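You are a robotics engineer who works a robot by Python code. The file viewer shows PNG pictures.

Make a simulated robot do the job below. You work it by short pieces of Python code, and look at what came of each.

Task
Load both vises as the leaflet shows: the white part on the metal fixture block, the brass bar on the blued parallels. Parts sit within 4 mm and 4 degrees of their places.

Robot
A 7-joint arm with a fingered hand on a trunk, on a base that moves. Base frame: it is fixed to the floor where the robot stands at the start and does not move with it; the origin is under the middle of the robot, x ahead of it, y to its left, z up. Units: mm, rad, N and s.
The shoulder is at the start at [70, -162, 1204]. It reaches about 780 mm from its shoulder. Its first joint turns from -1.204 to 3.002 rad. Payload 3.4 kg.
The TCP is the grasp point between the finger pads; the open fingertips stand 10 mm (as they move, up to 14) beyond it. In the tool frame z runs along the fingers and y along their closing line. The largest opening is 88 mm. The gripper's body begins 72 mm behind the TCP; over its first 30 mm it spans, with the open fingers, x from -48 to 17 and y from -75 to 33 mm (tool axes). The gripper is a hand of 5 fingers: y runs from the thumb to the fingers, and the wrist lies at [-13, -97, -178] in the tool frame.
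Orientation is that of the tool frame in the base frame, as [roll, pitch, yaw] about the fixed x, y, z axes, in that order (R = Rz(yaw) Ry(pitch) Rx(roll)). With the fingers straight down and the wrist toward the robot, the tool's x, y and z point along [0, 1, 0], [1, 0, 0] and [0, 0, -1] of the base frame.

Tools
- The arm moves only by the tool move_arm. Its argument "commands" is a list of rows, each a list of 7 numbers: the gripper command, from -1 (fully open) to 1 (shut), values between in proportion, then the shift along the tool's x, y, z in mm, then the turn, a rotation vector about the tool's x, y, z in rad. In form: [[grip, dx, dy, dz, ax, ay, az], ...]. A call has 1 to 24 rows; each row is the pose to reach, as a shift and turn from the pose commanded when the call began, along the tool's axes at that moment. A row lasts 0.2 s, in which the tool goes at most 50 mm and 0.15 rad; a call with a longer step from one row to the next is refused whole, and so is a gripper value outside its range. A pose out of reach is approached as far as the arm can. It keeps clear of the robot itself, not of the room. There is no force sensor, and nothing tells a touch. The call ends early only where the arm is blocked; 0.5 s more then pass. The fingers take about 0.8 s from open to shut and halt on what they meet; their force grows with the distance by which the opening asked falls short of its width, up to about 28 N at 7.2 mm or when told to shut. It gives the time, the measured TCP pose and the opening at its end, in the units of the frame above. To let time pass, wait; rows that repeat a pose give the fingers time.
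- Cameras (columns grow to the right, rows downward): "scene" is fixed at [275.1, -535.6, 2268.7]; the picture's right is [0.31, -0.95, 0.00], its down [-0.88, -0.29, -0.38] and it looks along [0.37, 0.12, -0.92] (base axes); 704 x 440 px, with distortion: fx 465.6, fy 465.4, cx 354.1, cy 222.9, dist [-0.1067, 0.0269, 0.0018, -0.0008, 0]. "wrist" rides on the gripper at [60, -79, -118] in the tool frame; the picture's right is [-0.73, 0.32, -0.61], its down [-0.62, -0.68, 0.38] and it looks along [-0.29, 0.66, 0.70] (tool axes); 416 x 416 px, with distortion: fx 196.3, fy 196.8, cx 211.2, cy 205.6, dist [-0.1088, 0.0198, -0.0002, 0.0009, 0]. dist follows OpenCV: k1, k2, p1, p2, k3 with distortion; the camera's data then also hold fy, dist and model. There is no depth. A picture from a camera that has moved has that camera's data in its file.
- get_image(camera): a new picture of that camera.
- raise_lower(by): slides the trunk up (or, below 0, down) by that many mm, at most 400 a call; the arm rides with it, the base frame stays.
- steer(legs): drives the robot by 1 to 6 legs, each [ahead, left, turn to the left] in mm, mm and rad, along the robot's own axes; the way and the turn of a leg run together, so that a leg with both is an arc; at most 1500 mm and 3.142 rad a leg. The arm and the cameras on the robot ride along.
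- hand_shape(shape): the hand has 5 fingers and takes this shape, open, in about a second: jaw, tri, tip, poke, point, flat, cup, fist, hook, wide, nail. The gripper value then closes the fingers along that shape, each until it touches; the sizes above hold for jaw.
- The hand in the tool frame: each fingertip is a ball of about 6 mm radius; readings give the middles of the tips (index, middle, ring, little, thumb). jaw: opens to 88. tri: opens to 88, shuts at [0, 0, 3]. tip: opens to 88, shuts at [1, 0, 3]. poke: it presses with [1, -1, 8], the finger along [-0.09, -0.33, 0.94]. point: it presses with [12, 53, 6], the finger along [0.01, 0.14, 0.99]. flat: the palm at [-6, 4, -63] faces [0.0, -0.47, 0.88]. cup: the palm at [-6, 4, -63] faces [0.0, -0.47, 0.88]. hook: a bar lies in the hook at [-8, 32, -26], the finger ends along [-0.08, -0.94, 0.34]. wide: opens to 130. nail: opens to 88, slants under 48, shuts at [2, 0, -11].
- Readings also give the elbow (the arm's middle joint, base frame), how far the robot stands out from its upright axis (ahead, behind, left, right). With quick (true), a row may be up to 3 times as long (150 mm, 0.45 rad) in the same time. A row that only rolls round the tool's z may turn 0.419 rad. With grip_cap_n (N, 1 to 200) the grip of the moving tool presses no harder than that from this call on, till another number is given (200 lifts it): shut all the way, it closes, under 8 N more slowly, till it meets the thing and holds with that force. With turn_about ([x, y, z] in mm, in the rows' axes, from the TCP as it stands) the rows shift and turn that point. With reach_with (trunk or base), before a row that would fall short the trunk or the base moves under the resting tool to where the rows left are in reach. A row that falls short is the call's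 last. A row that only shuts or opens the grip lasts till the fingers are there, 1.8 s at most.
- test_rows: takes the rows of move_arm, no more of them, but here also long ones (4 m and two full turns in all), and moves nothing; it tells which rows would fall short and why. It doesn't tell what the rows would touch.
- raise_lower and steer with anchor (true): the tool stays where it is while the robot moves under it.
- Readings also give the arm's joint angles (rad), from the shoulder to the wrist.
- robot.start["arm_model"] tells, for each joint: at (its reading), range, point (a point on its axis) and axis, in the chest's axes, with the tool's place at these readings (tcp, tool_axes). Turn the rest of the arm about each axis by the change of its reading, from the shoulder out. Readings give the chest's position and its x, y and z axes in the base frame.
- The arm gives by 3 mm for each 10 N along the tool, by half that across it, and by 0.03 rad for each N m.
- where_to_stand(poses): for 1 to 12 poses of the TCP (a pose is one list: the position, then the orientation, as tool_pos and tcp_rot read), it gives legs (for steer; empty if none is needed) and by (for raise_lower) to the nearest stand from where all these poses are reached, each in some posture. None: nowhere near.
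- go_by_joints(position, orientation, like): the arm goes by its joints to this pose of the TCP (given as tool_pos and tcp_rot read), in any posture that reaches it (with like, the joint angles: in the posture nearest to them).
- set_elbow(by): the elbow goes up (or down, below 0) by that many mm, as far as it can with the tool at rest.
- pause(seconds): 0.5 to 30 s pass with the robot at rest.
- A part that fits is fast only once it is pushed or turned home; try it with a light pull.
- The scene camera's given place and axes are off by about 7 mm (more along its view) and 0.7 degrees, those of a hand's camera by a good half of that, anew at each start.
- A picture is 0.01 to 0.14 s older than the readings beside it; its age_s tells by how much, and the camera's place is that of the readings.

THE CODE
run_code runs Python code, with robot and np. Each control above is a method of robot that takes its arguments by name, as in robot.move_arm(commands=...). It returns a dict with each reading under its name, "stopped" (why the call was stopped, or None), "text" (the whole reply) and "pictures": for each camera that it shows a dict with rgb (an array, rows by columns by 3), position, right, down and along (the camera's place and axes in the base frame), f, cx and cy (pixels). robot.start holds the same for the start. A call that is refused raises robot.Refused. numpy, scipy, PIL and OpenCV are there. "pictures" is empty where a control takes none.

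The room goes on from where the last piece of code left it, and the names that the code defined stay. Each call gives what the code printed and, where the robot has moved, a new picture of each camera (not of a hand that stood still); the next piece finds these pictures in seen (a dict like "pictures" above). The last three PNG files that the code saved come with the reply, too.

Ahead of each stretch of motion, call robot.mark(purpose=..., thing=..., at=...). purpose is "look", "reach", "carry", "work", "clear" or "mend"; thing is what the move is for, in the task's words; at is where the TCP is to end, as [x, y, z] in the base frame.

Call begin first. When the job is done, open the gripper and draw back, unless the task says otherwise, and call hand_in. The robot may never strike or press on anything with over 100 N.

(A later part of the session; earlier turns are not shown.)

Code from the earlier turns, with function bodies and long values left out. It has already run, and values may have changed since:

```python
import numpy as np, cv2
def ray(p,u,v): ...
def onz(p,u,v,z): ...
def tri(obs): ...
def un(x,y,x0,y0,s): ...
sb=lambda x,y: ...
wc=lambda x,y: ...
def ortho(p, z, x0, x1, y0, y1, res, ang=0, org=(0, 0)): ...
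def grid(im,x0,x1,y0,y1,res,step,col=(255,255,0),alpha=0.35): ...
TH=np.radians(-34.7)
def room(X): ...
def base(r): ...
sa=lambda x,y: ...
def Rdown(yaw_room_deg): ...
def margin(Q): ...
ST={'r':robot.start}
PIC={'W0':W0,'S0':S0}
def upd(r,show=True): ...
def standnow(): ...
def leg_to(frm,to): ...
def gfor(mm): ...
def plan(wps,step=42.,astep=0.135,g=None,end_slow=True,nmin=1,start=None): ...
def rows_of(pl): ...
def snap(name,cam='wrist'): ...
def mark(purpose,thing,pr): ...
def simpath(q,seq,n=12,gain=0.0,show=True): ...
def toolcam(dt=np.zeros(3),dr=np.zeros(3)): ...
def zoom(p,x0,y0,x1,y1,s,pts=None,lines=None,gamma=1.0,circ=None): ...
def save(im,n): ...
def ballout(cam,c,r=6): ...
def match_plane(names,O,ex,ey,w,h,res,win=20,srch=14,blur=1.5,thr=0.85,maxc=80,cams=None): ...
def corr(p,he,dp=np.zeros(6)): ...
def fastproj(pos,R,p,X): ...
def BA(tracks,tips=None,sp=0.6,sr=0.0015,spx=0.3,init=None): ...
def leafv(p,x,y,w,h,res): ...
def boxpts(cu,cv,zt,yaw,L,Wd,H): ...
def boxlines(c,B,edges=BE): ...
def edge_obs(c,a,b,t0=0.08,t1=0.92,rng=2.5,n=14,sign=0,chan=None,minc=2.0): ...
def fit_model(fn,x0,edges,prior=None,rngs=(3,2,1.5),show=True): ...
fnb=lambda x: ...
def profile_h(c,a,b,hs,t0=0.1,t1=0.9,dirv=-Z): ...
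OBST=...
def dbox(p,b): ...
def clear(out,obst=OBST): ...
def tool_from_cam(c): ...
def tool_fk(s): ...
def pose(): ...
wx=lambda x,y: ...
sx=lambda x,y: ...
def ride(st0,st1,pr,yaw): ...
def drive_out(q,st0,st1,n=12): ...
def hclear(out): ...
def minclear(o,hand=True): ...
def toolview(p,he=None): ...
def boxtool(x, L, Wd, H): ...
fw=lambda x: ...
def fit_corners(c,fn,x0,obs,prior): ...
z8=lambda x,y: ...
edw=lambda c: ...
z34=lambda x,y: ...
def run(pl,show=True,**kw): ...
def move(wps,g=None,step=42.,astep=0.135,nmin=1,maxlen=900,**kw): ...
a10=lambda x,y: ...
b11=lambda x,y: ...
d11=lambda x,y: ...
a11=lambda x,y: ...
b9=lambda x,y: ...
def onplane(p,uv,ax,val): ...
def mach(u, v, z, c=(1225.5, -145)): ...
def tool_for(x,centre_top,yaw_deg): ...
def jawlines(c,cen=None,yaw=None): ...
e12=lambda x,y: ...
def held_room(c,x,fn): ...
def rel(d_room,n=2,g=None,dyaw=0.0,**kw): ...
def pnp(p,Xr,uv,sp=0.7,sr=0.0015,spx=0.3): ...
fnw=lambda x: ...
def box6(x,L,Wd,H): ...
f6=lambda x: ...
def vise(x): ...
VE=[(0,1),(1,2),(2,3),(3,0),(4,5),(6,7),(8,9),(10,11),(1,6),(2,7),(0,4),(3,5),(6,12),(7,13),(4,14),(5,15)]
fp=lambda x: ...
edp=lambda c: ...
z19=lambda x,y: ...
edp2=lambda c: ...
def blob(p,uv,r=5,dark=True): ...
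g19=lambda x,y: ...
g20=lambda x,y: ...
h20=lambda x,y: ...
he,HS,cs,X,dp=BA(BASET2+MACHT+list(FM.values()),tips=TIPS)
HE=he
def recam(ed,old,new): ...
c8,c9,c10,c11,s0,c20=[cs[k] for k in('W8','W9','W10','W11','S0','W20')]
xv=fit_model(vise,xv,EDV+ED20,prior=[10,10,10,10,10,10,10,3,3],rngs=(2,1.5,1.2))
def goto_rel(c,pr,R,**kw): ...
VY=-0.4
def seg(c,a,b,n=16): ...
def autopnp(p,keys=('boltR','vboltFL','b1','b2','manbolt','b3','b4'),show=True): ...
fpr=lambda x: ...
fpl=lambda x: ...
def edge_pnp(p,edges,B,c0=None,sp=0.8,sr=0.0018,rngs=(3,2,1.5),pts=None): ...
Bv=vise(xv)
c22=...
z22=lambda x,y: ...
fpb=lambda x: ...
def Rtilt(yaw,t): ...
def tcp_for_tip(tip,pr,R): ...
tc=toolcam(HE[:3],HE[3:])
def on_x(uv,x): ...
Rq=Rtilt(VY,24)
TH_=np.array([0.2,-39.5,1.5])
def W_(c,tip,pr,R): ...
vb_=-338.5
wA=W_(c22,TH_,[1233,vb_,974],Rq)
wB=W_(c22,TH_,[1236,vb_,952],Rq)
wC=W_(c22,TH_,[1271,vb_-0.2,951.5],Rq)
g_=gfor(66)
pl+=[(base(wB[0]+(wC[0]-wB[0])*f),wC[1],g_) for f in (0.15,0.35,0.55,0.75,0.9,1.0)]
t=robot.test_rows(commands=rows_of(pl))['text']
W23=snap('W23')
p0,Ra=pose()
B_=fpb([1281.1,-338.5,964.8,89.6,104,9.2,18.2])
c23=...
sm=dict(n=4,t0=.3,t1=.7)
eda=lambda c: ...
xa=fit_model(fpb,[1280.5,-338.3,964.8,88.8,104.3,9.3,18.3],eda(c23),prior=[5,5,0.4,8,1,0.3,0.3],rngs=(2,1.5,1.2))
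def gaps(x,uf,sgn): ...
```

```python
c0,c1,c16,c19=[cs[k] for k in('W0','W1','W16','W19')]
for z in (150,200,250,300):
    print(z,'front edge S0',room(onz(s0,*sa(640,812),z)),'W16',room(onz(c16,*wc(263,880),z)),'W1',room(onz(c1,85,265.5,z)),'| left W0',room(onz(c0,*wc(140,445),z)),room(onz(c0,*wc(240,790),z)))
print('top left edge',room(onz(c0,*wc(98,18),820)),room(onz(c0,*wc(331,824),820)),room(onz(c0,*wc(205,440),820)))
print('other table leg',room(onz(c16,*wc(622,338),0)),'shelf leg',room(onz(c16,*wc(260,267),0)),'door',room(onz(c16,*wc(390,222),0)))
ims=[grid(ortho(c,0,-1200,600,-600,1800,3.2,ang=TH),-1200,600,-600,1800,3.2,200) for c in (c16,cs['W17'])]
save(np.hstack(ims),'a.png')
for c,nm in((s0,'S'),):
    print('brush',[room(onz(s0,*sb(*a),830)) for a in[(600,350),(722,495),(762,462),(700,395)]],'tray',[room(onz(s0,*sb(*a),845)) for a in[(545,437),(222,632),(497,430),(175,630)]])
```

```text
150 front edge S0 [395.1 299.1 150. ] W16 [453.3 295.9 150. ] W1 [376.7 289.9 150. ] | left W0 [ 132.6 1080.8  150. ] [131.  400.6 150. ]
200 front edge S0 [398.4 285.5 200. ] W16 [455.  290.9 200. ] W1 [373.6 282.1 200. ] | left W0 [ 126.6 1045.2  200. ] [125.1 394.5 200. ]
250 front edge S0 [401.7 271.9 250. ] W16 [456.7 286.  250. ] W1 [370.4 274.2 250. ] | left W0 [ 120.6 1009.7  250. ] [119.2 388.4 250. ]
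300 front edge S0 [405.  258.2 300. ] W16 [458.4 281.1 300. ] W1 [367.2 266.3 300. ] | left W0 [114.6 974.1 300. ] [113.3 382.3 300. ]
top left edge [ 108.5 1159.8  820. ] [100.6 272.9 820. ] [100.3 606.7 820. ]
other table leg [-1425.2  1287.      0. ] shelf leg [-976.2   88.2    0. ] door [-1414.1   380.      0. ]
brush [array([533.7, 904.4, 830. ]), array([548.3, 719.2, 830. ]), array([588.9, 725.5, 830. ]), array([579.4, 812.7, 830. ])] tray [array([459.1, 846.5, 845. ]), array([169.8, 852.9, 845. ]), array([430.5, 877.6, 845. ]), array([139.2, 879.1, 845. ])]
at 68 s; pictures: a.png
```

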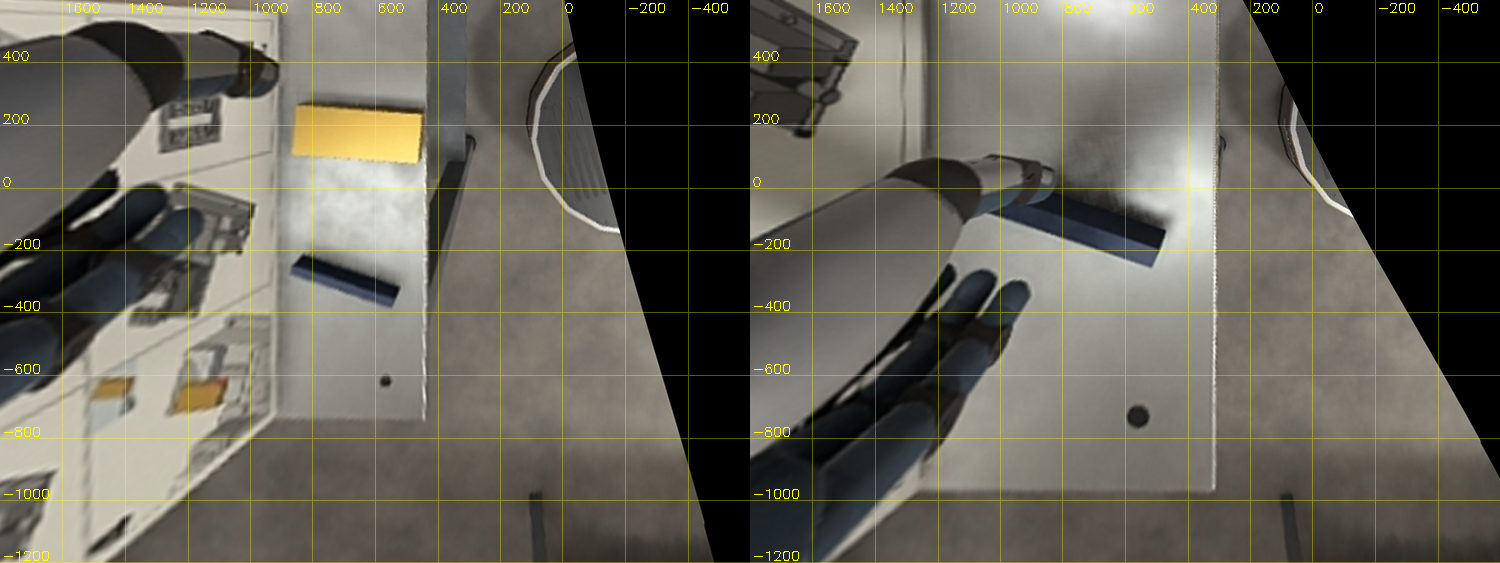

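```python
OBST['leaf']=([110,480,820],[515,570,1078])
sN=standnow();pn=room(pose()[0]);Cc=[1110,-250,1140]
wps=[(pn+[-12,0,8],Rq),(pn+[-30,4,50],Rtilt(0,16)),(Cc,Rdown(0))]
q,out=simpath(ST['r']['joint angles'],[(sN,pn,Rq)]+[(sN,p,R) for p,R in wps],gain=0.02);mc=minclear(out,False);print({k:int(v) for k,v in mc.items()})
s1=(-210,-30,55,sN[3]);s2=(-183,790,62,sN[3])
o=drive_out(q,sN,s1,24)+drive_out(q,s1,s2,24);mc2=minclear(o);print({k:int(v) for k,v in mc2.items()});hclear(o);clear(o)
pk,yk=ride(sN,s2,Cc,0);print(pk,yk)
s3=s2[:3]+(1125,);pk3=pk+[0,0,1125-sN[3]]
q2,out=simpath(q,[(s3,pk3,Rdown(yk)),(s3,[600,788,900],Rdown(-9)),(s3,[629,788,834],Rdown(-9))],gain=0.05);clear(out)
assert min(mc.values())>45 and min(mc2.values())>45
mark('clear','blued parallel',Cc)
move(wps,g=gfor(40))
W24=snap('W24')
q=np.array(ST['r']['joint angles']);sN=standnow()
o=drive_out(q,sN,s1,24);mc=minclear(o);print({k:int(v) for k,v in mc.items()});assert min(mc.values())>40
mark('reach','blued parallel',[629,788,835])
r=upd(robot.steer(legs=[leg_to(sN,s1)]))
W25=snap('W25');PIC['S25']=snap('S25','scene')
o=drive_out(np.array(r['joint angles']),standnow(),s2,24);hclear(o);clear(o)
```

```text
-> [1291.8 -338.   979.3] err 0.0 m 0.67 [1.17, 1.48, -1.89, 1.25, 0.0, -0.48, 2.1] elbow [ 939.3 -429.9 1262.9] sh [ 681.4 -259.9 1292.1]
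   -> [1273.8 -334.  1021.3] err 0.0 m 0.80 [1.28, 1.6, -1.76, 1.39, 0.59, -0.53, 1.41] elbow [ 922.4 -455.  1281.5] sh [ 681.4 -259.9 1292.1]
   -> [1110 -250 1140] err 0.0 m 0.04 [1.43, 1.78, -1.36, 2.11, 1.03, -1.38, 1.22] elbow [ 886.7 -492.3 1303.1] sh [ 681.4 -259.9 1292.1]
{'bracket': 379, 'post': 317, 'postR': 76, 'bottle': 732}
{'bracket': 186, 'post': 179, 'postR': 77, 'bottle': 120}
   hand {'bottle': 190, 'leaf': 62, 'leaf2': 190} base {'bench': 285, 'front': 362}
   clear(elbow,upper,fore) {'postR': (152, 152, 152), 'leaf': (225, 218, 225)}
[ 405.5  890.2 1140. ] 14.114270576246653
   -> [600 788 900] err 0.0 m 0.42 [1.26, 1.56, -1.45, 1.13, 1.1, -0.99, 1.01] elbow [ 279.3  658.4 1119.1] sh [  -7.7  776.1 1125. ]
   -> [629 788 834] err 0.0 m 0.64 [1.09, 1.36, -1.45, 0.76, 1.26, -0.77, 0.88] elbow [ 292.9  709.7 1086.1] sh [  -7.7  776.1 1125. ]
   clear(elbow,upper,fore) {'bench': (264, 264, 189), 'leaf': (65, 65, 65), 'leaf2': (211, 211, 211)}
t 70.4 tcp(room) [1107.6 -251.6 1138.6] yaw 0.02 zdir [0.0, 0.002, -1.0] gap 39.3 stopped None
   stand [ 513.7 -204.9   47.9 1291.8] q [1.545, 1.777, -1.456, 2.119, 1.021, -1.4, 1.21] elbow [ 882.7 -490.1 1294.6] out [404.0, 261.0, 261.0, 534.0]
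{'bracket': 187, 'post': 181, 'postR': 75, 'bottle': 382}
t 74.8 tcp(room) [ 391.3   -4.9 1138.4] yaw 6.85 zdir [0.002, 0.001, -1.0] gap 39.3 stopped None
   stand [-205.   -29.2   54.7 1291.9] q [1.545, 1.775, -1.456, 2.117, 1.019, -1.4, 1.21] elbow [ 199.7 -269.4 1294.9] out [404.0, 261.0, 261.0, 534.0]
   hand {'bottle': 188, 'leaf': 61, 'leaf2': 189} base {'bench': 283, 'front': 1055}
   clear(elbow,upper,fore) {'leaf': (218, 216, 218)}
at 75 s; pictures: scene, wrist
```

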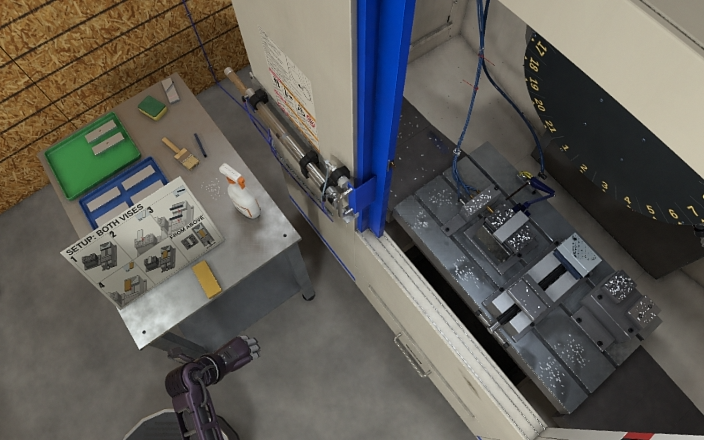

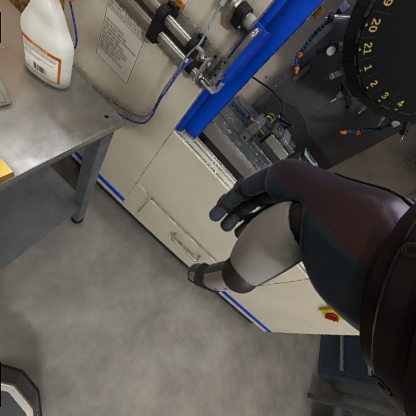

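```python
sN=standnow();s2=(-180,855,sN[2],sN[3])
o=drive_out(np.array(ST['r']['joint angles']),sN,s2,24);hclear(o);clear(o)
pk,yk=ride(sN,s2,room(pose()[0]),6.85);s3=s2[:3]+(1130,)
q2,out=simpath(ST['r']['joint angles'],[(s2,pk,Rdown(yk)),(s2,[605,790,1050],Rdown(-9)),(s3,[605,790,888],Rdown(-9)),(s3,[629,788,834],Rdown(-9))],gain=0.05);clear(out)
mark('reach','blued parallel',[629,788,835])
r=upd(robot.steer(legs=[leg_to(sN,s2)]))
W26=snap('W26');c26=corr(W26,HE)
xq=np.array([628.5,786,838.5,81.2,104.3,9.2,18.3])
save(zoom(c26,0,0,416,416,3,lines=boxlines(c26,fpb(xq))),'a.png')
```

```text
hand {'bottle': 195, 'leaf': 61, 'leaf2': 189} base {'bench': 285, 'front': 1057}
   clear(elbow,upper,fore) {'leaf': (218, 216, 218)}
   -> [ 605  790 1050] err 0.0 m 0.51 [1.33, 1.48, -1.56, 1.07, 1.15, -0.9, 0.92] elbow [ 272.6  686.9 1279.2] sh [  -7.9  819.  1291.9]
   -> [605 790 888] err 0.0 m 0.50 [1.27, 1.48, -1.49, 1.07, 1.14, -0.91, 0.91] elbow [ 272.4  686.7 1116. ] sh [  -7.9  819.  1130. ]
   -> [629 788 834] err 0.0 m 0.68 [1.11, 1.31, -1.45, 0.73, 1.29, -0.74, 0.76] elbow [ 286.4  731.3 1085.4] sh [  -7.9  819.  1130. ]
   clear(elbow,upper,fore) {'bench': (263, 263, 189), 'leaf': (122, 122, 122)}
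t 79.6 tcp(room) [ 409.8  875.2 1138.7] yaw 6.89 zdir [0.001, 0.003, -1.0] gap 39.3 stopped None
   stand [-187.   849.9   54.8 1292.4] q [1.545, 1.775, -1.456, 2.115, 1.019, -1.398, 1.208] elbow [ 214.6  610.1 1295.5] out [403.0, 261.0, 261.0, 535.0]
at 80 s; pictures: scene, wrist, a.png
```

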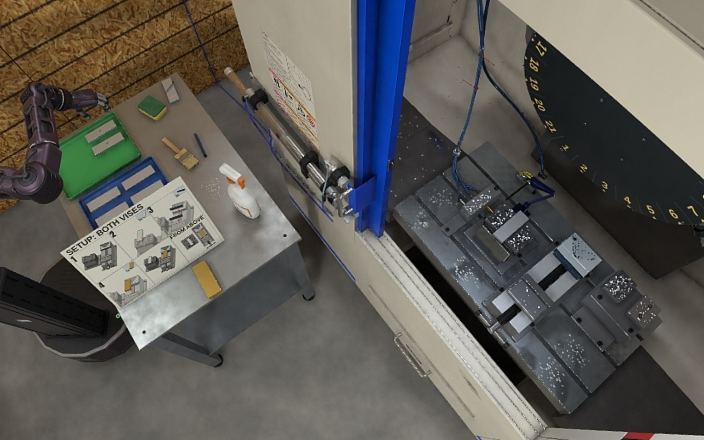

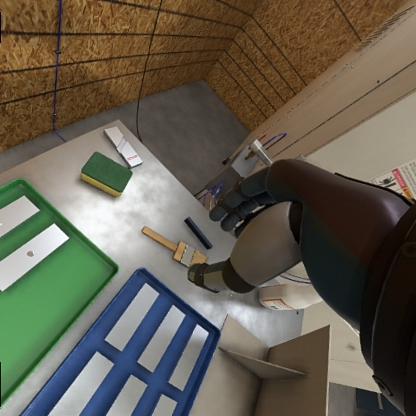

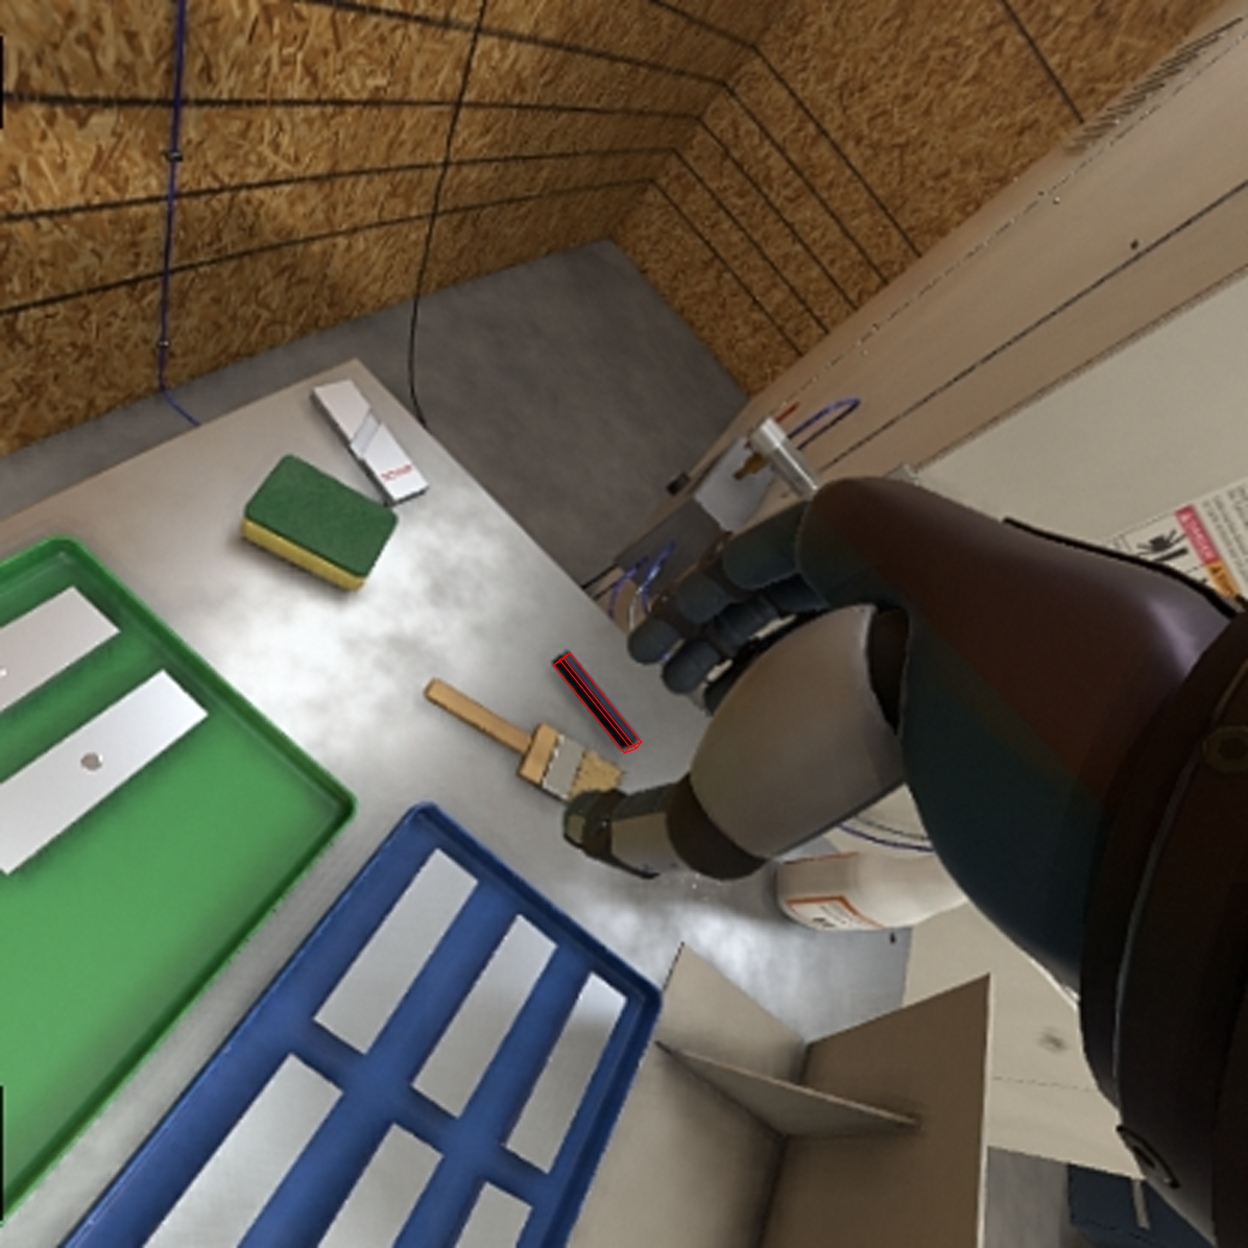

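```python
c2,c3,c4=[cs[k] for k in('W2','W3','W4')]
ed=[(c26,0,1,{}),(c26,6,7,{}),(c26,1,2,sm),(c26,3,0,sm),(c26,3,7,sm),(c4,0,1,{}),(c4,2,3,{}),(c4,7,4,sm),(c4,1,2,sm),(c3,0,1,{}),(c3,6,7,{}),(c3,7,4,sm),(c3,1,2,sm)]
xq=fit_model(fpb,xq,ed,prior=[5,5,1,5,0.5,0.3,0.3],rngs=(2,1.5,1.2))
qy=xq[3]-90;Rp=Rdown(qy)
pg=np.array([xq[0],xq[1],834.5])+1*room(Rp[:,0])+3*room(Rp[:,1]);print(pg,qy)
sN=standnow();s3=sN[:3]+(sN[3]-180,);hv=pg+[-6,0,40+180]
q2,out=simpath(ST['r']['joint angles'],[(sN,room(pose()[0]),Rdown(6.9)),(sN,hv,Rp),(s3,hv-[0,0,180],Rp),(s3,pg,Rp)],gain=0.03);clear(out)
mark('reach','blued parallel',pg)
move([(hv,Rp)],g=gfor(30))
assert dbox(room(ST['r']['elbow'])-[0,0,180],OBST['leaf'])>110
r=upd(robot.raise_lower(by=-180))
W27=snap('W27');c27=corr(W27,HE)
save(zoom(c27,110,140,310,340,6,lines=boxlines(c27,fpb(xq)),gamma=0.8),'a.png')
```

```text
fit [628.66, 789.96, 838.5, 80.93, 104.25, 9.17, 18.3]
  sd [0.16, 0.32, 0.27, 0.28, 0.4, 0.21, 0.25]
  res [(0, 1, 14, 0.29), (6, 7, 14, -0.3), (1, 2, 4, 0.05), (3, 0, 4, -0.0), (3, 7, 4, 0.16), (0, 1, 14, -0.11), (2, 3, 14, 0.1), (7, 4, 4, 0.14), (1, 2, 4, -0.1), (0, 1, 14, -0.11), (6, 7, 14, 0.1), (7, 4, 4, 0.24), (1, 2, 4, -0.2)]
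[631.8 790.5 834.5] -9.067366380477608
   -> [ 625.8  790.5 1054.5] err 0.0 m 0.53 [1.36, 1.36, -1.56, 0.81, 1.25, -0.88, 0.75] elbow [ 279.8  718.7 1273.6] sh [ -14.9  814.1 1292.4]
   -> [625.8 790.5 874.5] err 0.0 m 0.53 [1.33, 1.36, -1.51, 0.81, 1.23, -0.89, 0.74] elbow [ 279.6  718.4 1092. ] sh [ -14.9  814.1 1112.4]
   -> [631.8 790.5 834.5] err 0.0 m 0.62 [1.2, 1.27, -1.48, 0.65, 1.31, -0.78, 0.69] elbow [ 283.8  740.6 1071.7] sh [ -14.9  814.1 1112.4]
   clear(elbow,upper,fore) {'bench': (249, 249, 190), 'leaf': (149, 149, 149)}
t 81.5 tcp(room) [ 625.9  791.5 1053.6] yaw -9.00 zdir [-0.002, 0.002, -1.0] gap 30.5 stopped None
   stand [-184.5  852.8   54.8 1290.3] q [1.349, 1.372, -1.531, 0.836, 1.227, -0.89, 0.754] elbow [ 275.9  718.3 1271.2] out [450.0, 261.0, 261.0, 757.0]
t 84.6 tcp(room) [625.  790.3 874.7] yaw -8.99 zdir [0.002, 0.001, -1.0] gap 30.5 stopped None
   stand [-186.4  851.8   54.8 1112.5] q [1.34, 1.372, -1.518, 0.838, 1.22, -0.892, 0.757] elbow [ 276.5  718.4 1092.9] out [450.0, 261.0, 261.0, 757.0]
at 85 s; pictures: scene, wrist, a.png
```

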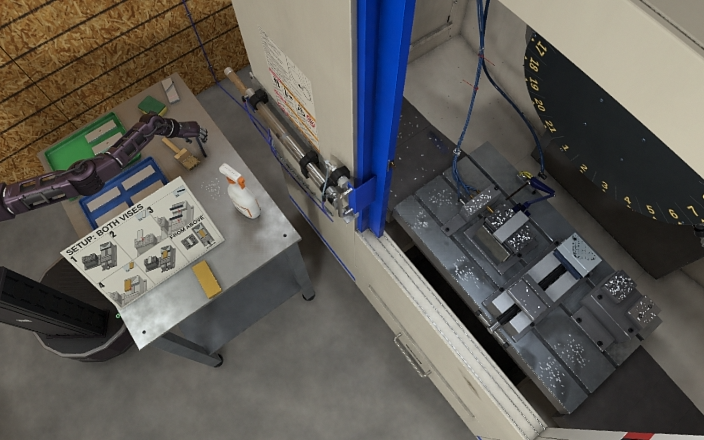

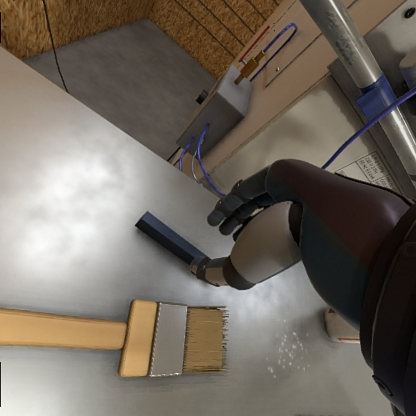

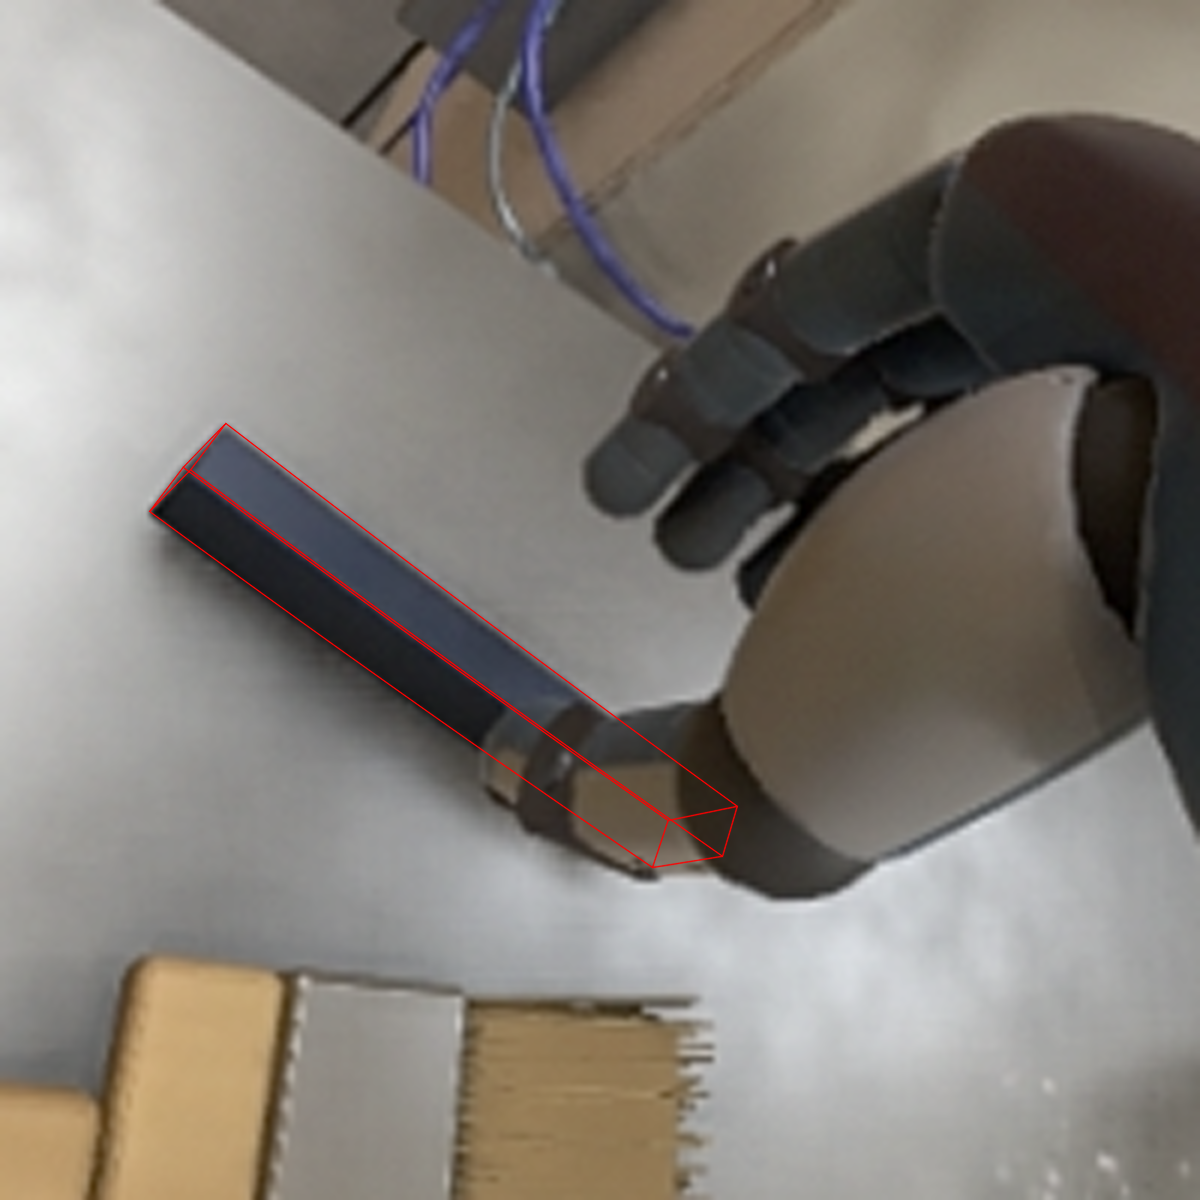

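```python
ed=[(c27,0,1,dict(t0=0.35)),(c27,2,3,dict(t1=0.5)),(c27,6,7,dict(t1=0.5)),(c27,1,2,sm),(c27,2,6,sm)]
xq2=fit_model(fpb,xq,ed,prior=[3,3,0.3,3,0.3,0.2,0.2],rngs=(2,1.5,1.2))
qy=xq2[3]-90;Rp=Rdown(qy)
pg=np.array([xq2[0],xq2[1],834.0])-0.3*room(Rp[:,0])+3*room(Rp[:,1])
pg,Rg=goto_rel(c27,pg,Rp);print(pg)
mark('reach','blued parallel',pg)
pl=plan([(pg+[-1,0,18],Rg),(pg,Rg)],step=16)
pl+=[(pl[-1][0],pl[-1][1],1.0)]
t=robot.test_rows(commands=rows_of(pl))['text'];assert 'every row is in reach' in t,t
run(pl,grip_cap_n=20)
print(ST['r']['fingertips'])
W28=snap('W28');t28=toolview(W28)
fp=lambda x:boxtool(x,104.5,9.3,18.4)
x28=fit_model(fp,[0,-4.5,-5,0,0,1.5],edp(t28),prior=[3,3,1.5,6,3,5],rngs=(3,2,1.5,1.2))
save(zoom(t28,125,160,285,320,7.5,lines=boxlines(t28,fp(x28)),gamma=0.8),'a.png')
```

```text
fit [628.28, 790.52, 838.54, 80.98, 104.25, 9.24, 18.45]
  sd [0.19, 0.2, 0.3, 0.23, 0.3, 0.12, 0.21]
  res [(0, 1, 14, 0.01), (2, 3, 14, -0.09), (6, 7, 14, 0.09), (1, 2, 4, 0.06), (2, 6, 4, -0.05)]
[630.2 787.4 835.2]
t 87.3 tcp(room) [630.7 787.5 834.7] yaw -9.00 zdir [-0.005, -0.007, -1.0] gap 1.5 stopped None
   stand [-186.2  851.9   54.8 1112.5] q [1.225, 1.29, -1.518, 0.682, 1.314, -0.782, 0.698] elbow [ 281.1  737.4 1073.7] out [451.0, 261.0, 261.0, 753.0]
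[[4.4, 2.5, 4.1], [-9.2, 4.8, 3.0], [-23.0, 5.2, -0.2], [-36.4, 2.7, -9.5], [0.2, -13.9, 2.8]]
fit [0.21, -5.07, -4.75, 0.41, 0.3, 0.63]
  sd [0.11, 0.39, 0.55, 0.47, 0.55, 0.34]
  res [(3, 0, 4, -0.05), (0, 1, 14, -0.01), (2, 3, 14, 0.0), (4, 5, 10, -0.0), (0, 4, 4, 0.05), (1, 2, 4, 0.01), (1, 5, 5, 0.07), (4, 5, 4, 0.08)]
at 87 s; pictures: scene, wrist, a.png
```

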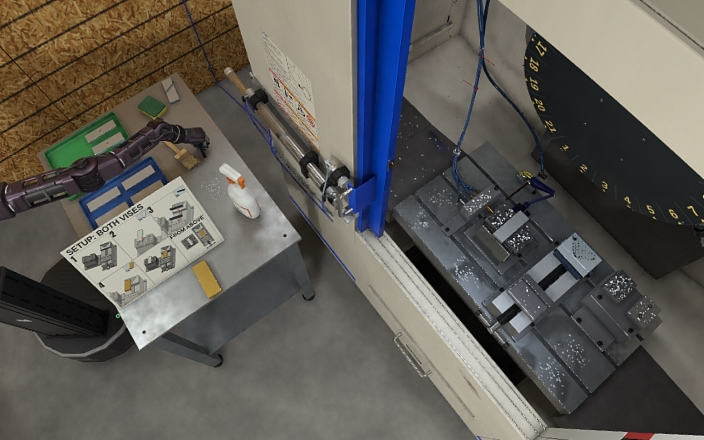

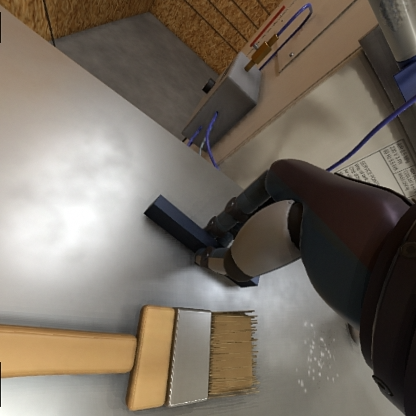

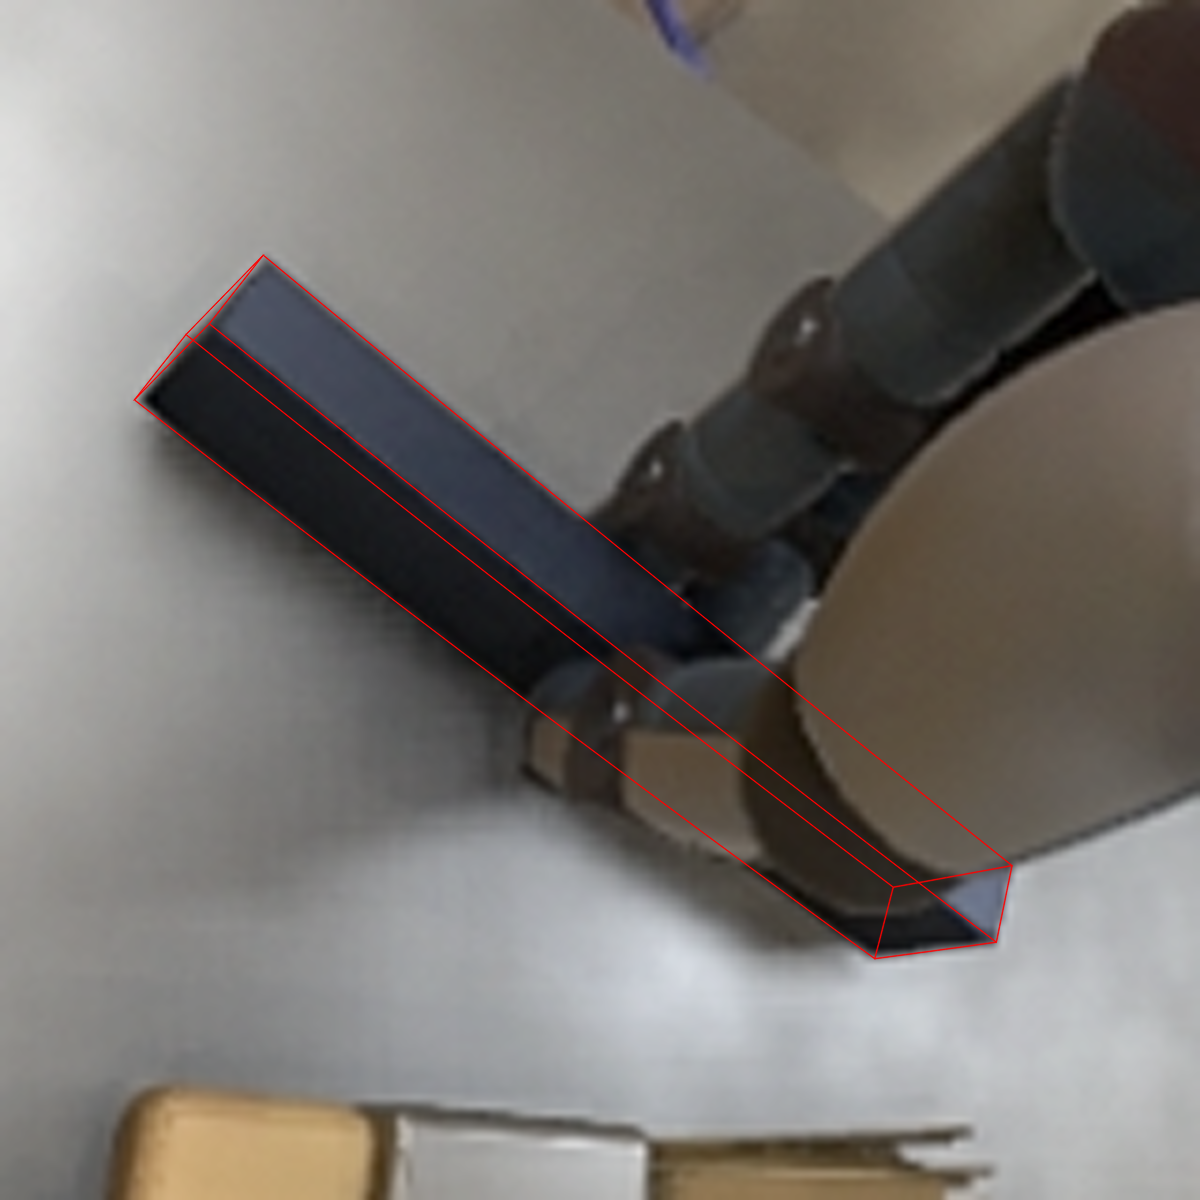

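```python
sN=standnow();pn=room(pose()[0]);up=205
sU=sN[:3]+(sN[3]+up,);M3=(480,-205,48,sU[3]);s1=(-205,-30,sN[2],sU[3])
Ca=[1100,-262,1138];pc,yc=ride(M3,sU,Ca,0);print(pc,yc)
q,out=simpath(ST['r']['joint angles'],[(sU,pn+[0,0,up],Rp),(sU,pc,Rdown(yc))],gain=0.02);clear(out)
o=drive_out(q,sU,s1,24)+drive_out(q,s1,M3,24);mc=minclear(o);print({k:int(v) for k,v in mc.items()});hclear(o)
Rn=Rtilt(VY,-26);TF=np.array([-2,33,3.7])
q2,out=simpath(q,[(M3,Ca,Rdown(0)),(M3,[1200,-338,1000],Rdown(0)),(M3,[1200,-338,960],Rdown(0)),(M3,[1200,-338,990],Rdown(0)),(M3,tcp_for_tip(TF,[1215,-338,952],Rn),Rn),(M3,tcp_for_tip(TF,[1175,-338,952],Rn),Rn)],gain=0.02);mc2=minclear(out,False);print({k:int(v) for k,v in mc2.items()},min(margin(x[0]) for x in out))
assert min(mc.values())>45
mark('carry','blued parallel',[1200,-338,960])
r=upd(robot.raise_lower(by=up))
move([(pc,Rdown(yc))])
print(ST['r']['fingertips'])
W29=snap('W29');t29=toolview(W29)
x29=fit_model(fp,x28,edp(t29),prior=[3,3,3,6,6,8],rngs=(4,3,2,1.5,1.2))
save(zoom(t29,125,160,285,320,7.5,lines=boxlines(t29,fp(x29)),gamma=0.8),'a.png')
```

```text
[ 436.2  868.6 1138. ] 6.791293842784235
   -> [ 436.2  868.6 1138. ] err 0.0 m 0.18 [1.34, 1.77, -1.39, 2.01, 1.0, -1.23, 1.2] elbow [ 219.7  612.5 1330.3] sh [ -14.1  816.1 1317.5]
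   clear(elbow,upper,fore) {}
{'bracket': 194, 'post': 187, 'postR': 80, 'bottle': 103}
   hand {'bottle': 173, 'leaf': 60, 'leaf2': 188} base {'bench': 291, 'front': 397}
   -> [1200 -338 1000] err 0.0 m 0.83 [1.13, 1.57, -1.66, 1.32, 1.09, -0.58, 1.0] elbow [ 893.7 -448.2 1302.5] sh [ 646.7 -260.9 1317.5]
   -> [1200 -338  960] err 0.0 m 0.88 [1.02, 1.49, -1.68, 1.23, 1.05, -0.47, 1.1] elbow [ 903.3 -432.7 1287.1] sh [ 646.7 -260.9 1317.5]
   -> [1200 -338  990] err 0.0 m 0.86 [1.05, 1.55, -1.61, 1.3, 1.08, -0.55, 1.03] elbow [ 896.  -444.7 1298.9] sh [ 646.7 -260.9 1317.5]
   -> [1187.  -335.8  969.8] err 0.0 m 0.40 [1.07, 1.25, -1.5, 0.67, 1.76, -1.01, 0.23] elbow [ 931.3 -370.3 1260.1] sh [ 646.7 -260.9 1317.5]
   -> [1147.  -335.8  969.8] err 0.0 m 0.48 [1.02, 1.44, -1.51, 1.07, 1.66, -0.94, 0.48] elbow [ 911.  -419.9 1283.4] sh [ 646.7 -260.9 1317.5]
{'bracket': 393, 'post': 336, 'postR': 80, 'bottle': 743} 0.2359941681432629
t 90.3 tcp(room) [ 631.2  787.4 1036.8] yaw -8.93 zdir [-0.006, -0.006, -1.0] gap 0.0 stopped None
   stand [-184.4  851.2   54.8 1314.2] q [1.234, 1.293, -1.538, 0.693, 1.318, -0.778, 0.707] elbow [ 280.   736.6 1278.6] out [451.0, 261.0, 261.0, 754.0]
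t 92.1 tcp(room) [ 434.3  868.1 1140.4] yaw 6.67 zdir [0.006, 0.005, -1.0] gap 0.0 stopped None
   stand [-185.4  850.1   54.8 1316.2] q [1.326, 1.778, -1.361, 2.025, 0.998, -1.244, 1.21] elbow [ 213.4  611.6 1331.5] out [406.0, 261.0, 261.0, 549.0]
[[5.4, 5.3, 3.9], [-9.2, 4.8, 3.0], [-23.0, 5.2, -0.2], [-35.4, 0.3, -9.9], [1.1, -11.0, 3.5]]
fit [0.5, -2.24, -4.0, 4.17, 0.4, 3.82]
  sd [0.11, 0.43, 0.56, 0.53, 0.59, 0.41]
  res [(3, 0, 4, 0.06), (0, 1, 14, 0.03), (2, 3, 14, 0.01), (4, 5, 10, -0.01), (0, 4, 4, -0.03), (1, 2, 4, -0.0), (1, 5, 5, 0.02), (4, 5, 4, 0.07)]
at 92 s; pictures: scene, wrist, a.png
```

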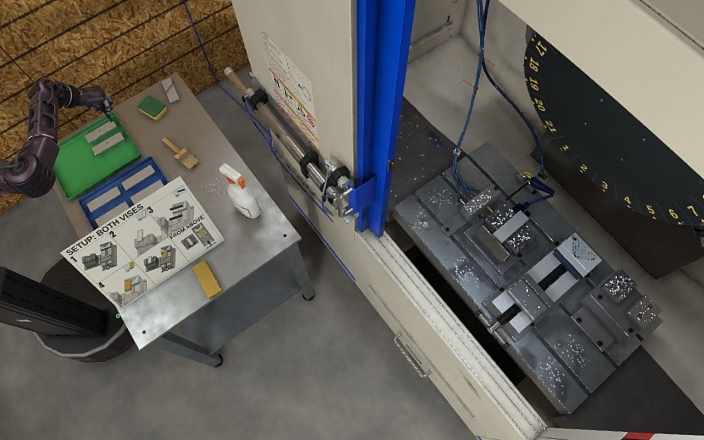

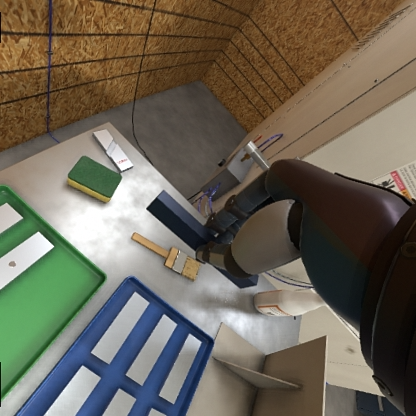

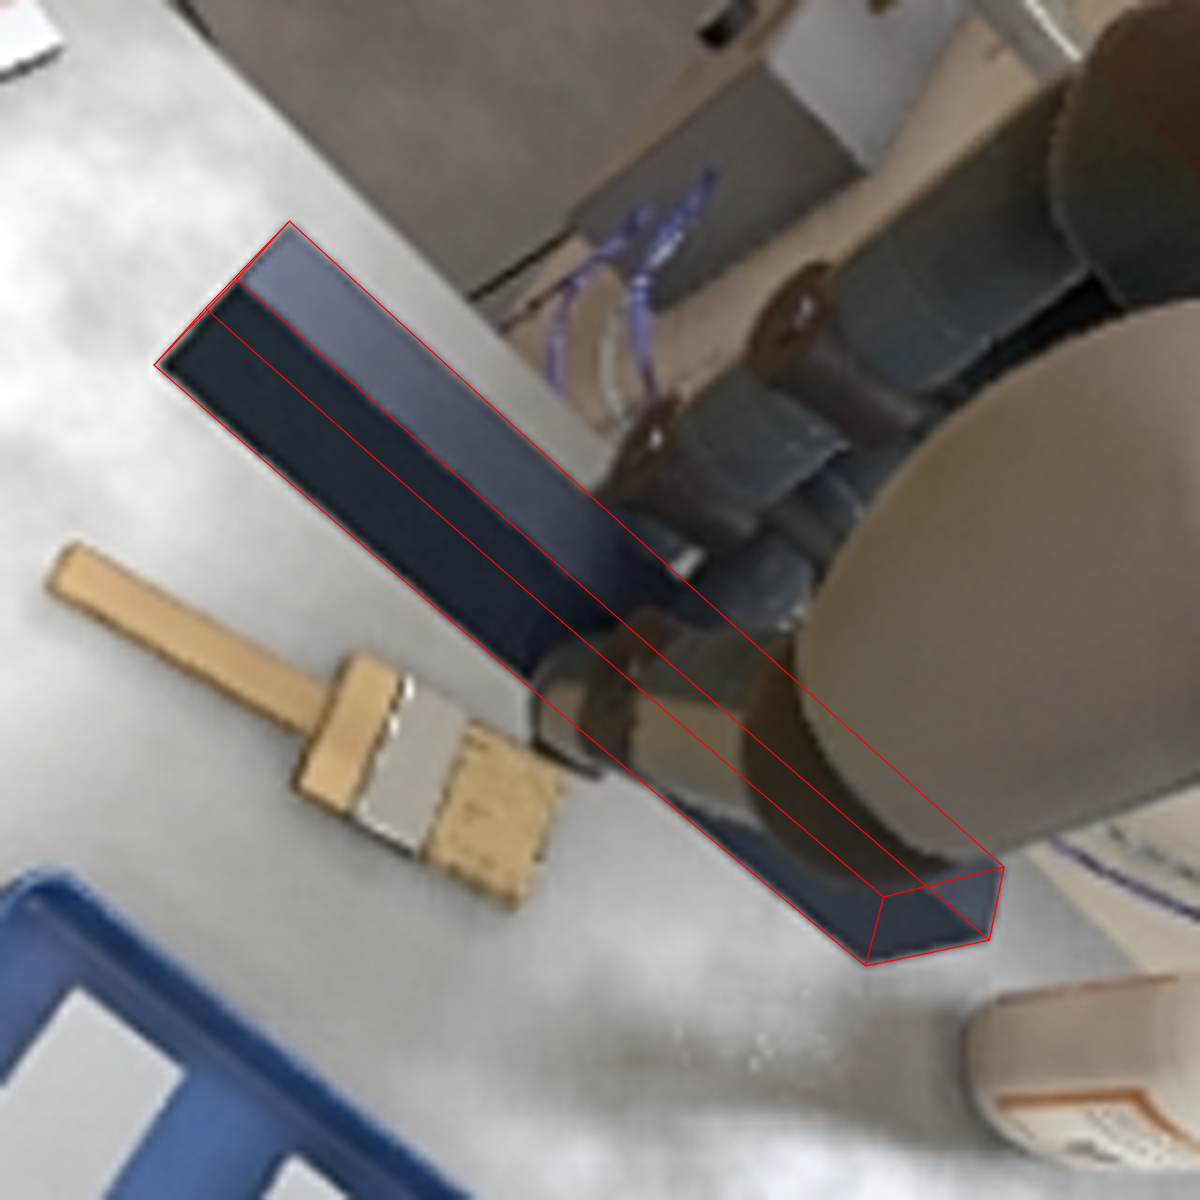

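```python
sN=standnow();s1=(-205,-30,sN[2],sN[3]);M3=(480,-205,48,sN[3]);q=np.array(ST['r']['joint angles'])
o=drive_out(q,sN,s1,24);hclear(o)
mark('carry','blued parallel',[1200,-338,960])
r=upd(robot.steer(legs=[leg_to(sN,s1)]))
assert not r['stopped']
W30=snap('W30');t30=toolview(W30)
x30=fit_model(fp,x29,edp(t30),prior=[3,3,3,6,6,8],rngs=(4,3,2,1.5,1.2))
assert abs(x30[2]+4)<4
sN=standnow();o=drive_out(q,sN,M3,24);mc=minclear(o);print({k:int(v) for k,v in mc.items()});hclear(o);assert min(mc.values())>55
r=upd(robot.steer(legs=[leg_to(sN,M3)]))
W31=snap('W31');t31=toolview(W31);c31=corr(W31,HE)
x31=fit_model(fp,x30,edp(t31),prior=[3,3,3,6,6,8],rngs=(4,3,2,1.5,1.2))
save(zoom(t31,125,160,285,320,7.5,lines=boxlines(t31,fp(x31)),gamma=0.7),'a.png')
```

```text
hand {'bottle': 176, 'leaf': 64, 'leaf2': 192} base {'bench': 290, 'front': 1062}
t 97.1 tcp(room) [ 412.8  -14.2 1139.5] yaw 6.20 zdir [0.004, 0.005, -1.0] gap 0.0 stopped None
   stand [-206.9  -26.3   54.4 1314.6] q [1.326, 1.78, -1.361, 2.023, 1.0, -1.243, 1.206] elbow [ 193.8 -267.8 1331.9] out [405.0, 261.0, 261.0, 550.0]
fit [0.05, -2.25, -3.64, 4.11, -0.9, 5.91]
  sd [0.11, 0.42, 0.54, 0.54, 0.62, 0.45]
  res [(3, 0, 4, 0.02), (0, 1, 14, -0.0), (2, 3, 14, -0.0), (4, 5, 10, 0.02), (0, 4, 4, -0.02), (1, 2, 4, 0.05), (1, 5, 5, 0.1), (4, 5, 4, 0.01)]
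{'bracket': 195, 'post': 189, 'postR': 79, 'bottle': 386}
   hand {} base {'bench': 351, 'front': 397}
t 101.8 tcp(room) [1091.8 -264.2 1139.2] yaw -0.64 zdir [0.003, 0.006, -1.0] gap 0.0 stopped None
   stand [ 475.6 -201.7   47.5 1314.5] q [1.326, 1.78, -1.361, 2.023, 1.002, -1.243, 1.206] elbow [ 843.4 -491.7 1329.4] out [405.0, 261.0, 261.0, 550.0]
fit [-0.37, -3.51, -4.37, 0.96, -0.6, 2.46]
  sd [0.17, 0.51, 0.69, 0.56, 0.78, 0.49]
  res [(3, 0, 4, -0.5), (0, 1, 14, 0.04), (2, 3, 13, 0.11), (4, 5, 10, -0.06), (0, 4, 4, 0.3), (1, 2, 4, -0.01), (1, 5, 5, 0.0), (4, 5, 4, 0.02)]
at 102 s; pictures: scene, wrist, a.png
```

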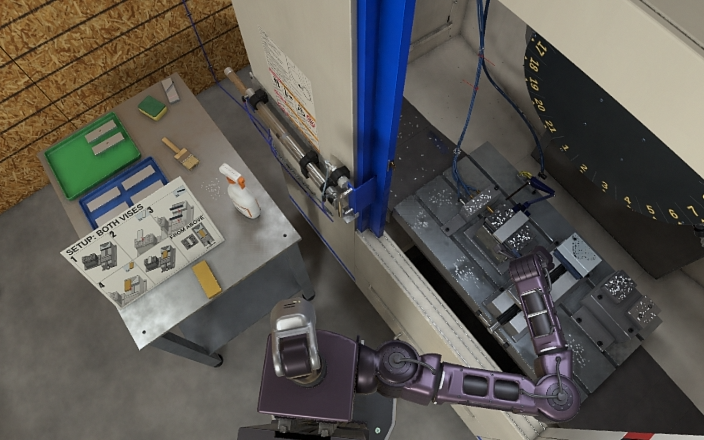

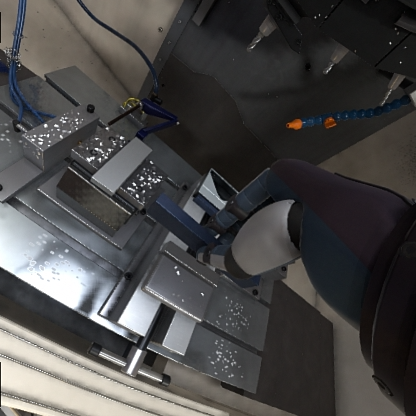

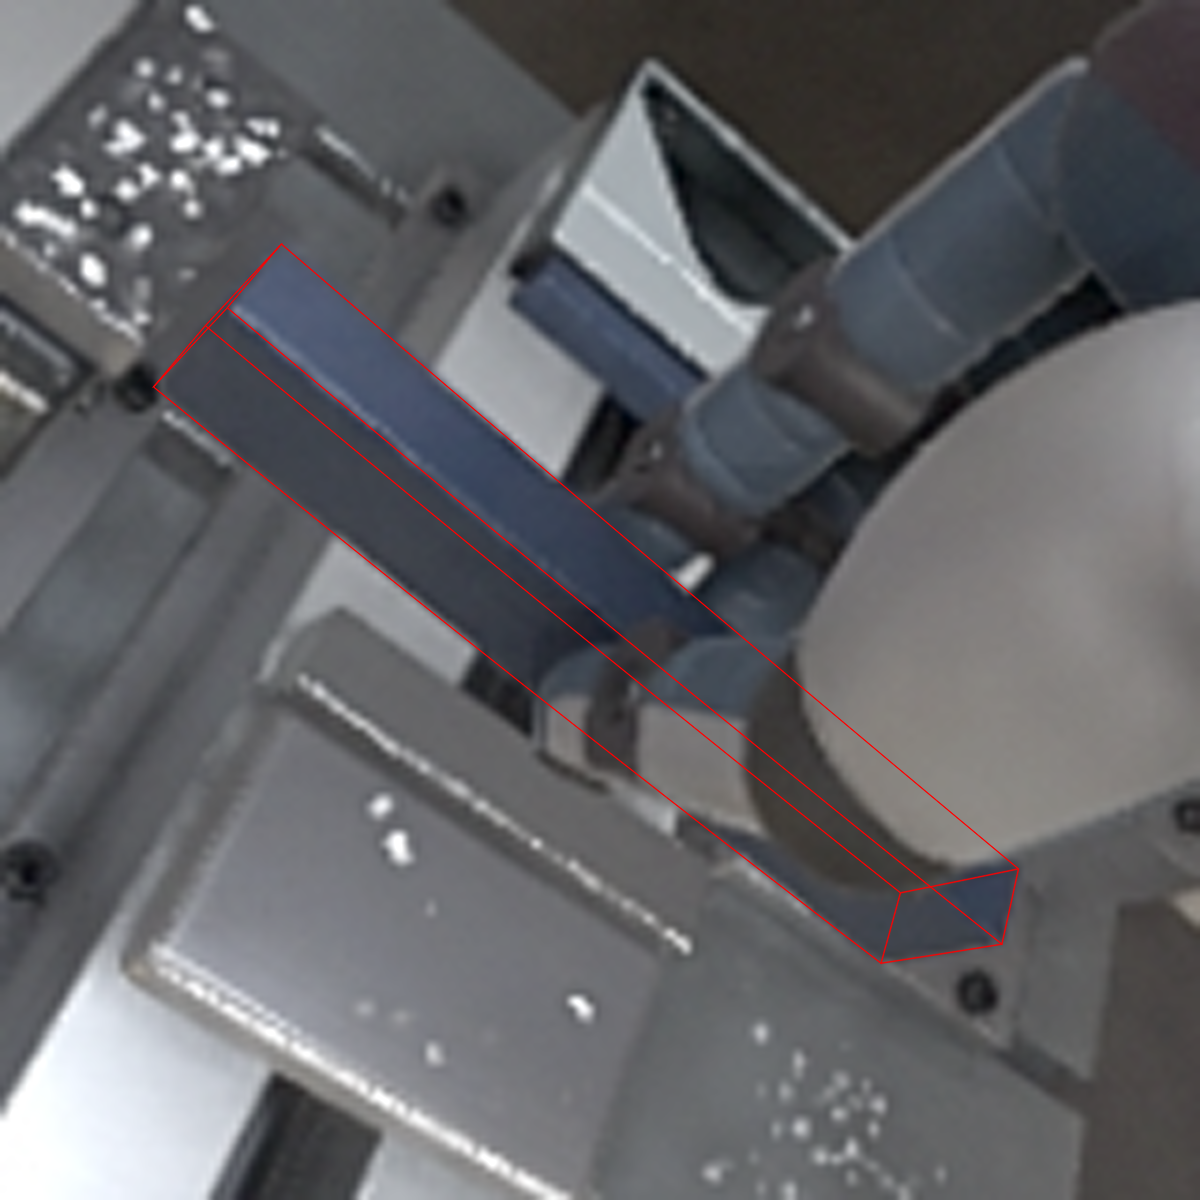

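```python
xm=np.array([-0.2,-3.2,-4.2,2,-0.5,3.5])
pt_,Rt_=tool_for(xm,[1195,-336.6,946.6+18.4+33],VY);print(pt_)
mark('carry','blued parallel',pt_-[0,0,33])
move([(pt_+[-18,14,40],Rt_),(pt_,Rt_)],step=36)
print(ST['r']['fingertips'])
W32=snap('W32');t32=toolview(W32);c32=corr(W32,HE)
x32=fit_model(fp,x31,edp(t32),prior=[3,3,3,6,6,8],rngs=(4,3,2,1.5,1.2))
save(zoom(c32,50,110,320,380,5,lines=[(l,(0,255,0)) for l in boxlines(c32,vise(xv),VE)]+boxlines(t32,fp(x32)),gamma=0.7),'a.png')
```

```text
[1198.3 -336.2  993.9]
t 103.7 tcp(room) [1198.4 -338.1  991.9] yaw 3.09 zdir [0.036, 0.011, -0.999] gap 0.0 stopped None
   stand [ 475.6 -201.7   47.5 1314.5] q [1.084, 1.562, -1.644, 1.309, 1.075, -0.492, 0.979] elbow [ 884.6 -443.6 1297.6] out [421.0, 261.0, 261.0, 678.0]
[[4.8, 5.2, 4.2], [-7.2, 4.2, 4.0], [-22.7, 5.2, -0.4], [-34.9, -1.2, -10.8], [-0.1, -10.6, 3.2]]
fit [0.31, -4.14, -5.22, 0.6, 0.76, 0.79]
  sd [0.12, 0.43, 0.6, 0.5, 0.6, 0.38]
  res [(3, 0, 4, 0.06), (0, 1, 14, 0.09), (2, 3, 14, 0.1), (4, 5, 10, -0.0), (0, 4, 4, -0.05), (1, 2, 4, -0.04), (1, 5, 5, -0.01), (4, 5, 4, 0.0)]
at 104 s; pictures: scene, wrist, a.png
```

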